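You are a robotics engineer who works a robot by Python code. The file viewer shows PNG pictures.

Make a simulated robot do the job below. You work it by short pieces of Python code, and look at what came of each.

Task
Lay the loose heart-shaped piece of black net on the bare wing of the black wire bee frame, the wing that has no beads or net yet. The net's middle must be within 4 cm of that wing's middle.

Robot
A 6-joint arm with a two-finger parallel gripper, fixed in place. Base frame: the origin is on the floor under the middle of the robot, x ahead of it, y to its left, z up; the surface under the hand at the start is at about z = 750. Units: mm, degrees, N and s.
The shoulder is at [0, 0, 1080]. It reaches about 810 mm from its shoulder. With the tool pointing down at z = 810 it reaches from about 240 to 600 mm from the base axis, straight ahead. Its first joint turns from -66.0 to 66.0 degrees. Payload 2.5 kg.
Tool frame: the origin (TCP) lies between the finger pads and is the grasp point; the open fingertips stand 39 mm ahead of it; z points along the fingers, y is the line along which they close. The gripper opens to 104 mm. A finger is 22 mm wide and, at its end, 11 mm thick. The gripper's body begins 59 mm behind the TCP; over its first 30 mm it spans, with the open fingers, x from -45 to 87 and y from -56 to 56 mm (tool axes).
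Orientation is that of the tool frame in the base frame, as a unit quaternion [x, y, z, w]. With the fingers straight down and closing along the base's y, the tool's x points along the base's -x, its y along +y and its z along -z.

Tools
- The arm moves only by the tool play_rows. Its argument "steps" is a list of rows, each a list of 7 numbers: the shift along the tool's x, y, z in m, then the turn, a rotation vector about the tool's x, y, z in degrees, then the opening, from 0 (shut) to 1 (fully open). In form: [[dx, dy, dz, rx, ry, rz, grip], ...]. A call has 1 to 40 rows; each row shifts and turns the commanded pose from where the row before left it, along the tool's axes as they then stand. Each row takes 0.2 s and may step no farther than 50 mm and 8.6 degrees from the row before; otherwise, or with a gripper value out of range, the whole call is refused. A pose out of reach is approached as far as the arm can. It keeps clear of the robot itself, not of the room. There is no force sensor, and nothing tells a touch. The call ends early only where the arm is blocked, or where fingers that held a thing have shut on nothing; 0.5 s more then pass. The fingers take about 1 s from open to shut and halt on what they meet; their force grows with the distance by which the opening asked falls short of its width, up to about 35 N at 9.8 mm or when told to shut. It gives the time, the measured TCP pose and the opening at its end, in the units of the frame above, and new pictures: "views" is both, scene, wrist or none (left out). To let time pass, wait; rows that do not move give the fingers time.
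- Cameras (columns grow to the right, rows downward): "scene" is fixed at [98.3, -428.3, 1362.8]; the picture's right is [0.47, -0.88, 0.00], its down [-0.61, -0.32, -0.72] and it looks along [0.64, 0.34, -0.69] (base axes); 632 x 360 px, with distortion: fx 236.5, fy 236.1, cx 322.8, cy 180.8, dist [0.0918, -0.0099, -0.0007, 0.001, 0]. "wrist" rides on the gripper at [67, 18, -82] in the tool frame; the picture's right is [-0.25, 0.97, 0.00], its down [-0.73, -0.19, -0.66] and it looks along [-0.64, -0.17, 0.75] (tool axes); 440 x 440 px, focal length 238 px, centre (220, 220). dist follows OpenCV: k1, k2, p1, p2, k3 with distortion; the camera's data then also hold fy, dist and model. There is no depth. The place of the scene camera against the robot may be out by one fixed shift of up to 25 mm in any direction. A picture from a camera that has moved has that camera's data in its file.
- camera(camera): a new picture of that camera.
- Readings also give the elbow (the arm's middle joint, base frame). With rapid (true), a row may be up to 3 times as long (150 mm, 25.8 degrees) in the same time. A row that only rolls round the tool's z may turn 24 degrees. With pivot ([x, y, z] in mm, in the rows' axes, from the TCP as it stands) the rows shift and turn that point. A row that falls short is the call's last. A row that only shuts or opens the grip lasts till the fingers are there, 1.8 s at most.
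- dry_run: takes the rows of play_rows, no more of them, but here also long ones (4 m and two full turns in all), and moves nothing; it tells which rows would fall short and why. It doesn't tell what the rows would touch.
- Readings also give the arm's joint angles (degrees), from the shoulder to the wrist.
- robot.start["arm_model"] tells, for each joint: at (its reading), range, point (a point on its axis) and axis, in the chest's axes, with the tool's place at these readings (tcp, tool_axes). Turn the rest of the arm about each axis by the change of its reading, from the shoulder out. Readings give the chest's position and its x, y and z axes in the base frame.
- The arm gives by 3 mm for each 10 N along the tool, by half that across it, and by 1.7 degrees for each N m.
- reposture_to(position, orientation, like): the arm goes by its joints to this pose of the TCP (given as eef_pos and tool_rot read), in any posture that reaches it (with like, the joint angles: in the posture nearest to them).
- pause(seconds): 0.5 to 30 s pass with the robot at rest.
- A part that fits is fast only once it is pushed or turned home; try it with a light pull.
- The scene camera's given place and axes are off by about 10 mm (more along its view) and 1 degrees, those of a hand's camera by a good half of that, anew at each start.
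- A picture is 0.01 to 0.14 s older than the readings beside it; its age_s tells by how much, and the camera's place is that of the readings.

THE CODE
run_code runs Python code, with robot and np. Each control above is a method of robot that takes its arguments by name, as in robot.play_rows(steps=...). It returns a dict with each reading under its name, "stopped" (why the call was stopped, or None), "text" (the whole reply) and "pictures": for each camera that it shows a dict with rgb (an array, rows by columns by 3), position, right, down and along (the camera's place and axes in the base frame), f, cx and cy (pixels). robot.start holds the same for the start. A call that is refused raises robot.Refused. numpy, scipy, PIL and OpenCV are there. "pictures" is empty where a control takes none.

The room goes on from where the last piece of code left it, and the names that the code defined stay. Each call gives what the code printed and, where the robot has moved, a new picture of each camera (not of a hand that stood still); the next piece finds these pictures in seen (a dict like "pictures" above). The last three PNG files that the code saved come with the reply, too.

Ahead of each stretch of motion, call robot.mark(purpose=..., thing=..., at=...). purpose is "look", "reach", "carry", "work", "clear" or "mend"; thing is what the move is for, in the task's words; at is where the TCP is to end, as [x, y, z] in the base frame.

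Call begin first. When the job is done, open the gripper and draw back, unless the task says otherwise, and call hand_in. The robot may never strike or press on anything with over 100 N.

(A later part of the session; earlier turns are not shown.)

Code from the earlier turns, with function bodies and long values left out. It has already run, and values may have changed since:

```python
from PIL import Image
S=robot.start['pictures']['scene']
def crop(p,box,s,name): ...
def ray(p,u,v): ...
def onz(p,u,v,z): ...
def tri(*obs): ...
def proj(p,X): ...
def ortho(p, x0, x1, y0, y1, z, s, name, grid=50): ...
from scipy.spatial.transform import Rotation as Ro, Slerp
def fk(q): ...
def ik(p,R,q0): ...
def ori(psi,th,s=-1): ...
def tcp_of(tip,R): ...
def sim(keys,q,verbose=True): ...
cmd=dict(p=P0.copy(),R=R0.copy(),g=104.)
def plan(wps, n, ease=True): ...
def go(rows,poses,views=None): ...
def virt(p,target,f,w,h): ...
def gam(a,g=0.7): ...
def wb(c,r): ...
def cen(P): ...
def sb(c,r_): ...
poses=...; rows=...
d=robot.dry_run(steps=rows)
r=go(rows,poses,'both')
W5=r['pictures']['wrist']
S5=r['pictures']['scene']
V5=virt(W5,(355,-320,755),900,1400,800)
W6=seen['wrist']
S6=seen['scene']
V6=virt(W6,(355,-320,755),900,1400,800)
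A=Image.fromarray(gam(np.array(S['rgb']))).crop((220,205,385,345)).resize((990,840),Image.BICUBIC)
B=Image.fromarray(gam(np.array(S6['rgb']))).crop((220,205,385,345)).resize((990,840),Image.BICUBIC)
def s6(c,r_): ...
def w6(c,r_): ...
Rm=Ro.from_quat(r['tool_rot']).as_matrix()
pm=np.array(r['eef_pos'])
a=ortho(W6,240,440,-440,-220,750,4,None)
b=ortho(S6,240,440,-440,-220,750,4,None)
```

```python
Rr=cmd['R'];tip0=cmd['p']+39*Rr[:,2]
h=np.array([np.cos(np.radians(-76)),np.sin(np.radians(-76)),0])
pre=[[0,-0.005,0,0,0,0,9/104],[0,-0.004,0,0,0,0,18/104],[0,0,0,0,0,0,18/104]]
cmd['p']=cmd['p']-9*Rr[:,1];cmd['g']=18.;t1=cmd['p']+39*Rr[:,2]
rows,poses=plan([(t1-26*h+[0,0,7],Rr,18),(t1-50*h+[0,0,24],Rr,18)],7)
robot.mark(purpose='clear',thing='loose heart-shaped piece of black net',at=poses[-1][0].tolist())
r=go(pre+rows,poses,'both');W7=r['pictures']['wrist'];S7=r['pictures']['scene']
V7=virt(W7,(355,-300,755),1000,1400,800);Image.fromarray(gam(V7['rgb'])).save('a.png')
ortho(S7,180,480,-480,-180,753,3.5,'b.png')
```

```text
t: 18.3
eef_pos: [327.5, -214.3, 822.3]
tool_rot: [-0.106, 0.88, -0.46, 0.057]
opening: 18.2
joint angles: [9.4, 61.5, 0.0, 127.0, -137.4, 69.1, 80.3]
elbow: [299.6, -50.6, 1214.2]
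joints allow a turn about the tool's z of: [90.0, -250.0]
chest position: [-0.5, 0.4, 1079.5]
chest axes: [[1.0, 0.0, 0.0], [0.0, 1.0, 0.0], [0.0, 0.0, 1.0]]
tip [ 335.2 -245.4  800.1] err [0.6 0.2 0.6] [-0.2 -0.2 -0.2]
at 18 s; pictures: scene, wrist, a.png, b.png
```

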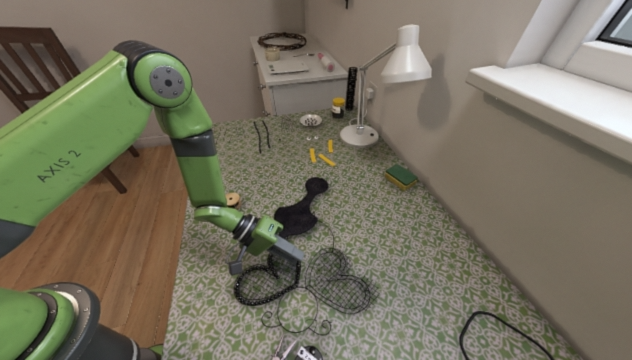

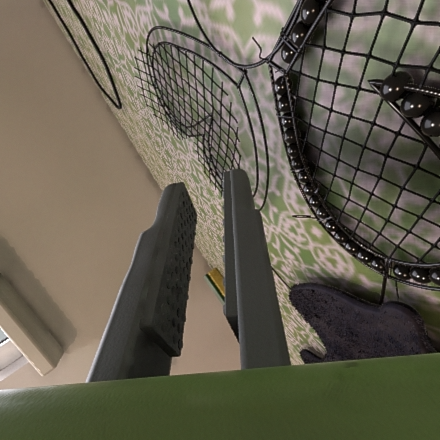

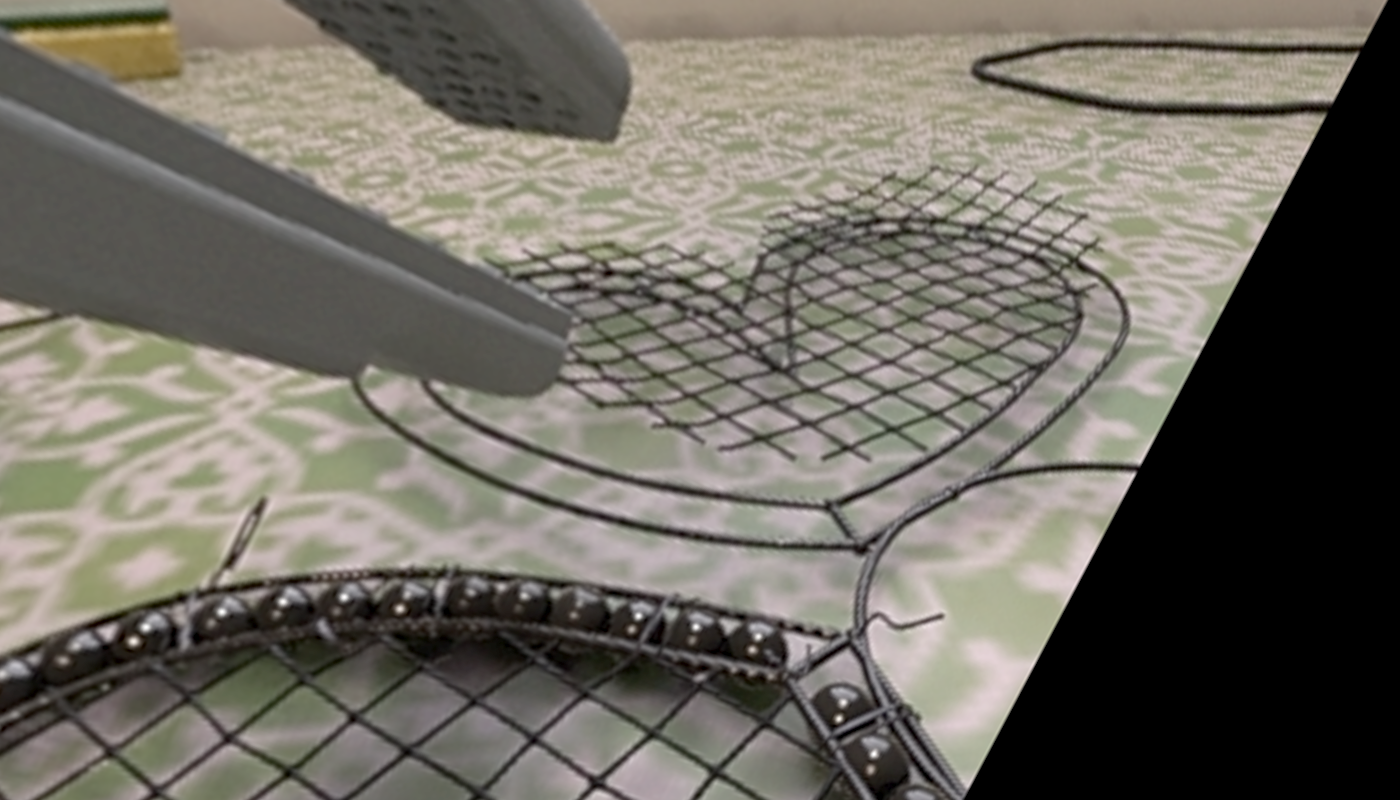

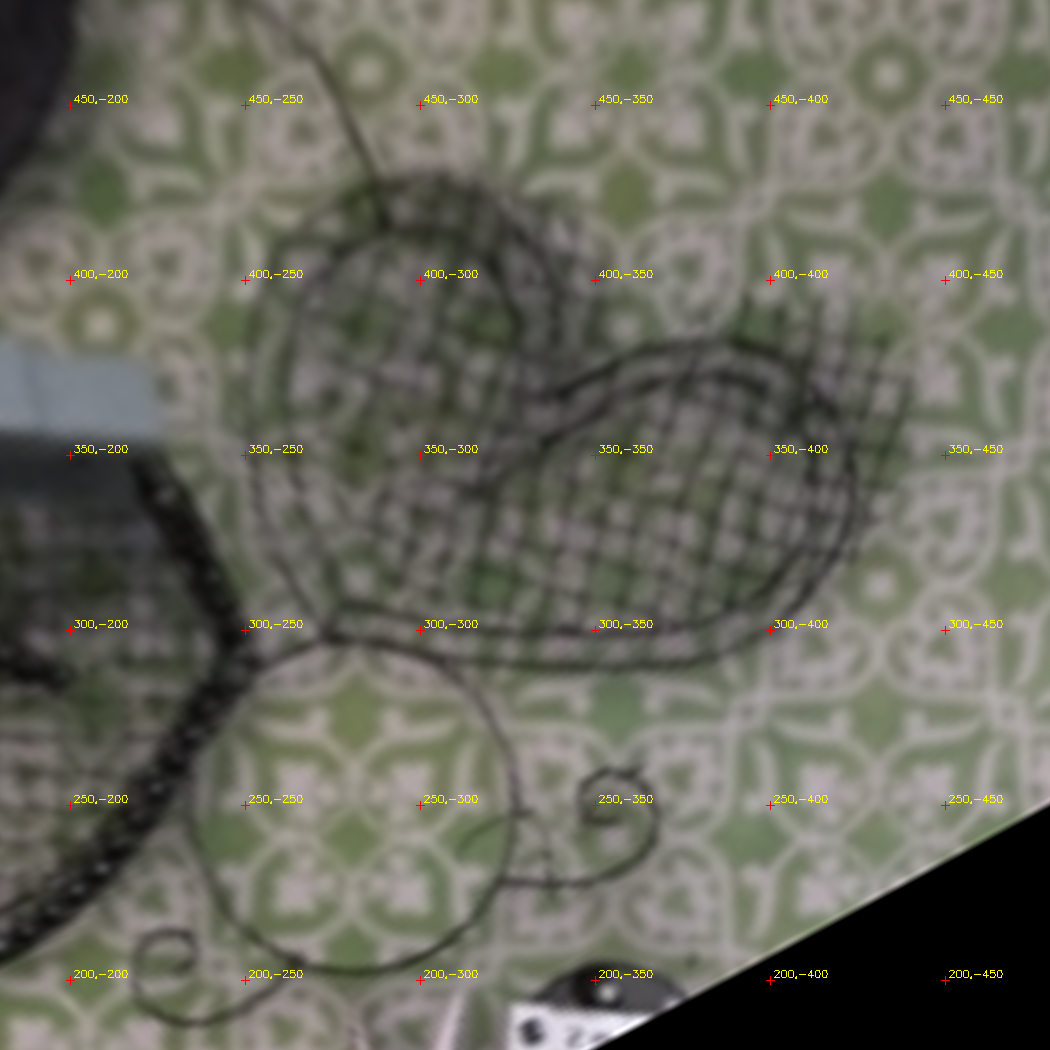

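```python
rows,poses=plan([((335,-236,850),ori(-76,38),45),((337,-228,930),ori(-76,45),104)],8)
d=robot.dry_run(steps=rows);assert 'every row' in d['text'],d['text']
robot.mark(purpose='clear',thing='loose heart-shaped piece of black net',at=poses[-1][0].tolist())
r=go(rows,poses,'both');W8=r['pictures']['wrist'];S8=r['pictures']['scene']
a=ortho(W8,260,460,-460,-230,757,4,None);b=ortho(S8,260,460,-460,-230,757,4,None)
Image.fromarray(gam(np.hstack([a,b]))).save('a.png')
Image.fromarray(np.hstack([np.array(p['rgb'])[160:360,195:400] for p in(S,S8)])).resize((1640,800),Image.BICUBIC).save('b.png')
```

```text
t: 20.3
eef_pos: [330.8, -200.9, 959.3]
tool_rot: [-0.112, 0.917, -0.379, 0.048]
opening: 103.8
joint angles: [11.3, 29.4, 0.0, 131.7, -107.4, 46.2, 51.1]
elbow: [180.4, -38.6, 1355.6]
joints allow a turn about the tool's z of: [120.0, -220.0]
chest position: [-0.5, 0.4, 1079.5]
chest axes: [[1.0, 0.0, 0.0], [0.0, 1.0, 0.0], [0.0, 0.0, 1.0]]
tip [ 337.5 -227.6  931.7] err [0.5 0.3 1.7] [ 0.1 -0.2  0. ]
at 20 s; pictures: scene, wrist, a.png, b.png
```

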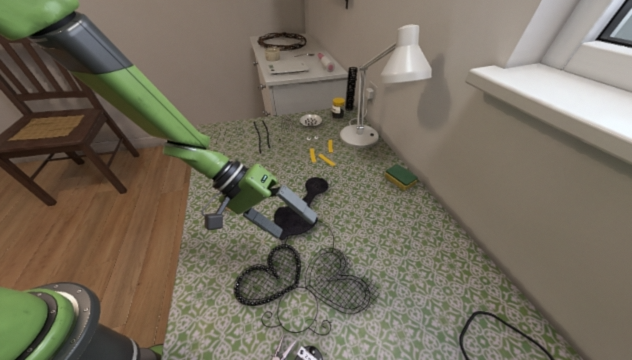

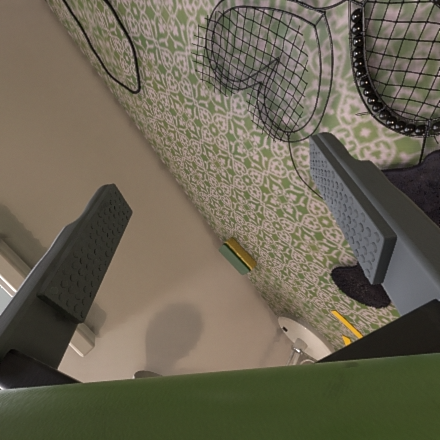

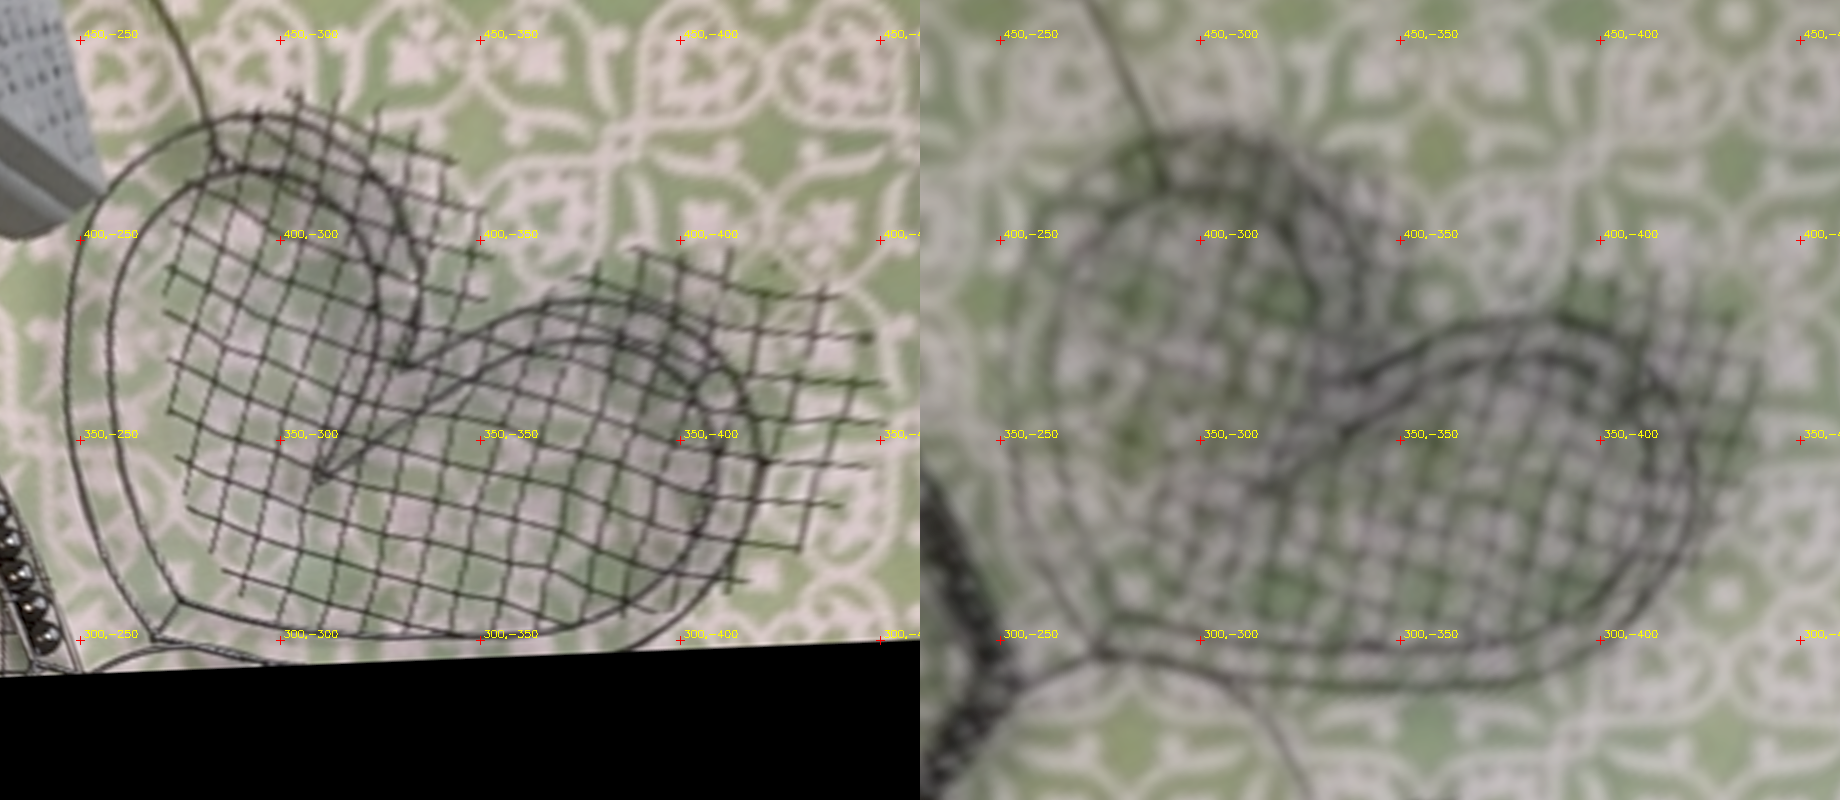

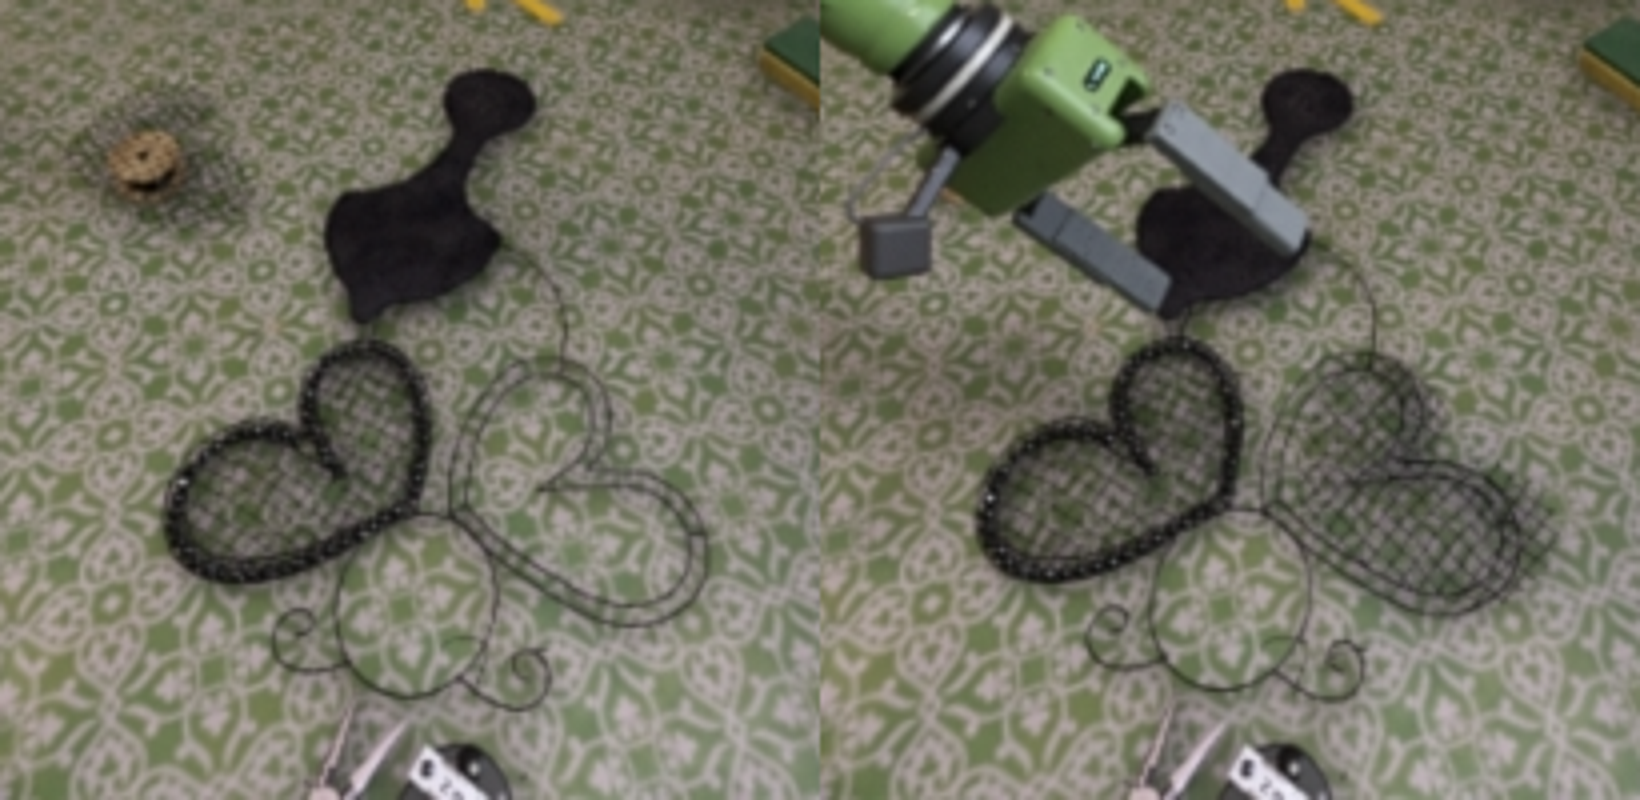

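```python
def o8(L): return np.array([(460-r_/4,-230-c/4,757) for c,r_ in L])
wg=o8([(155,638),(100,550),(70,430),(68,300),(100,190),(170,135),(255,115),(340,145),(400,215),(420,290),(408,365),(500,320),(590,298),(690,325),(750,400),(763,470),(735,570),(650,645),(500,672),(280,664)])
nt=o8([(225,585),(185,505),(168,410),(165,300),(172,220),(220,150),(295,92),(380,105),(455,160),(492,255),(480,330),(580,278),(640,247),(730,252),(828,285),(885,382),(868,465),(805,552),(730,595),(625,618),(480,636),(340,632)])
Cw=cen(wg[:,:2])[0]
for z in(757,763,769):
    N=np.array([onz(W8,*proj(W8,p),z)[:2] for p in nt]);c=cen(N);print(z,c,'wing',Cw,'distance',round(np.linalg.norm(c[0]-Cw),1))
print('net node',tri((W8,*proj(W8,o8([(170,410)])[0])),(V7,600,405)),tri((W8,*proj(W8,o8([(802,550)])[0])),(V7,1085,215)))
print('wire notch',tri((W8,*proj(W8,o8([(318,480)])[0])),(V7,790,372)))
Image.fromarray(np.hstack([np.array(p['rgb'])[175:225,205:265] for p in(S,S7)])).resize((1200,500),Image.BICUBIC).save('a.png')
Image.fromarray(gam(ortho(seen['wrist'],260,460,-460,-230,757,4,None))).save('b.png')
```

```text
757 (array([ 360. , -350.8]), np.float64(76.33611942370837), 16868.859325251542) wing [ 351.9 -324.6] distance 27.4
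763 (array([ 357.3, -345.9]), np.float64(76.33611600238727), 16065.0595851182) wing [ 351.9 -324.6] distance 22.0
769 (array([ 354.6, -341.1]), np.float64(76.33610723264226), 15280.881184231024) wing [ 351.9 -324.6] distance 16.7
net node (array([ 351.7, -266.3,  769.8]), [0.2, 0.2]) (array([ 316.9, -411.9,  773.6]), [0.6, 0.6])
wire notch (array([ 336.3, -304.1,  765.9]), [0.5, 0.5])
at 20 s; pictures: a.png, b.png
```

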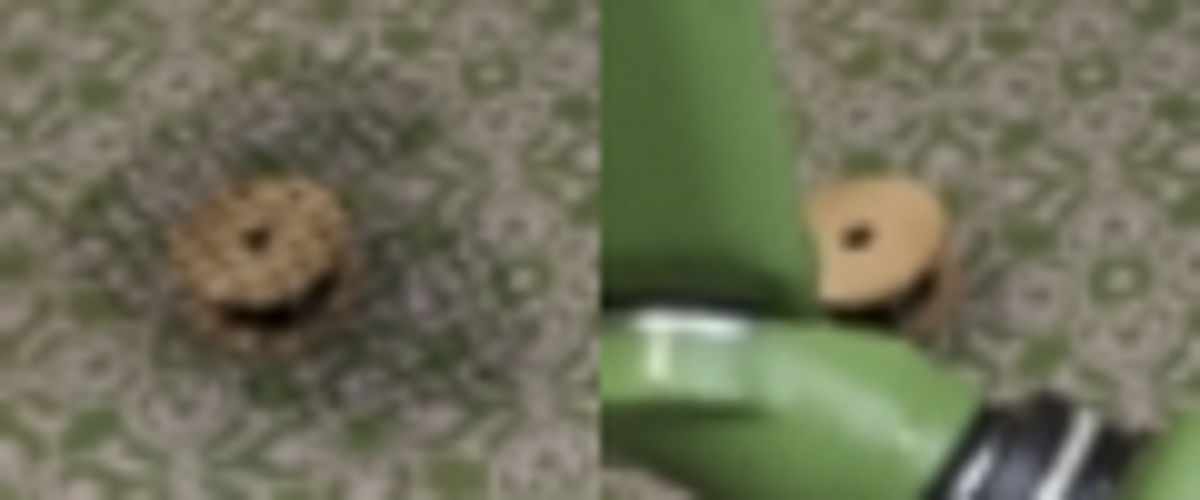

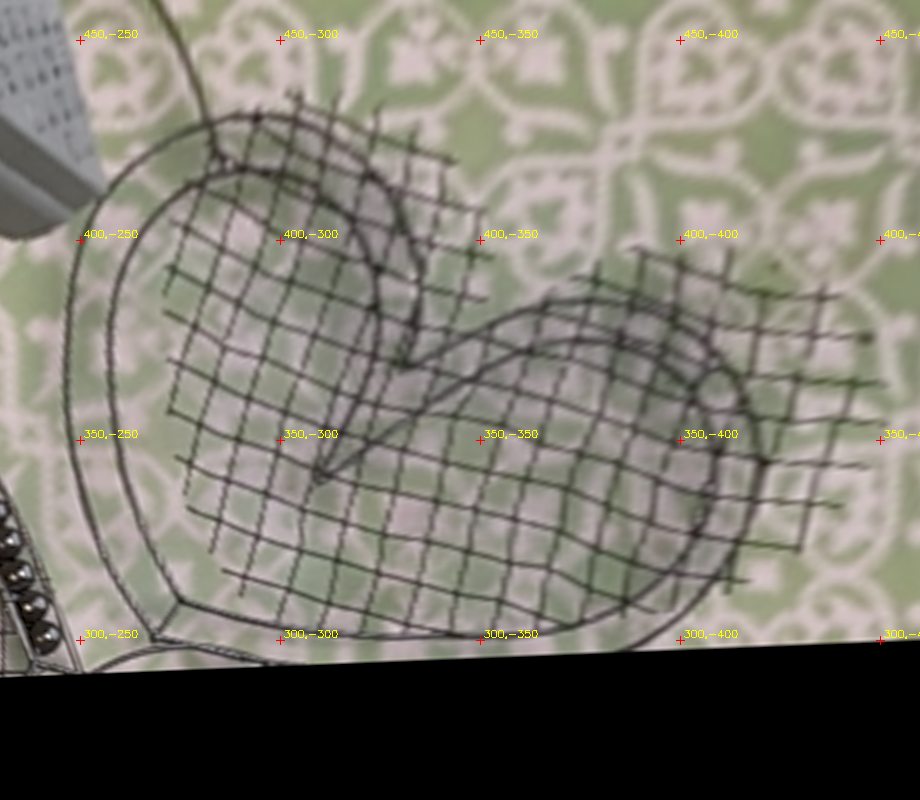

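Request:
hand_in()

```text
Handed in.
```

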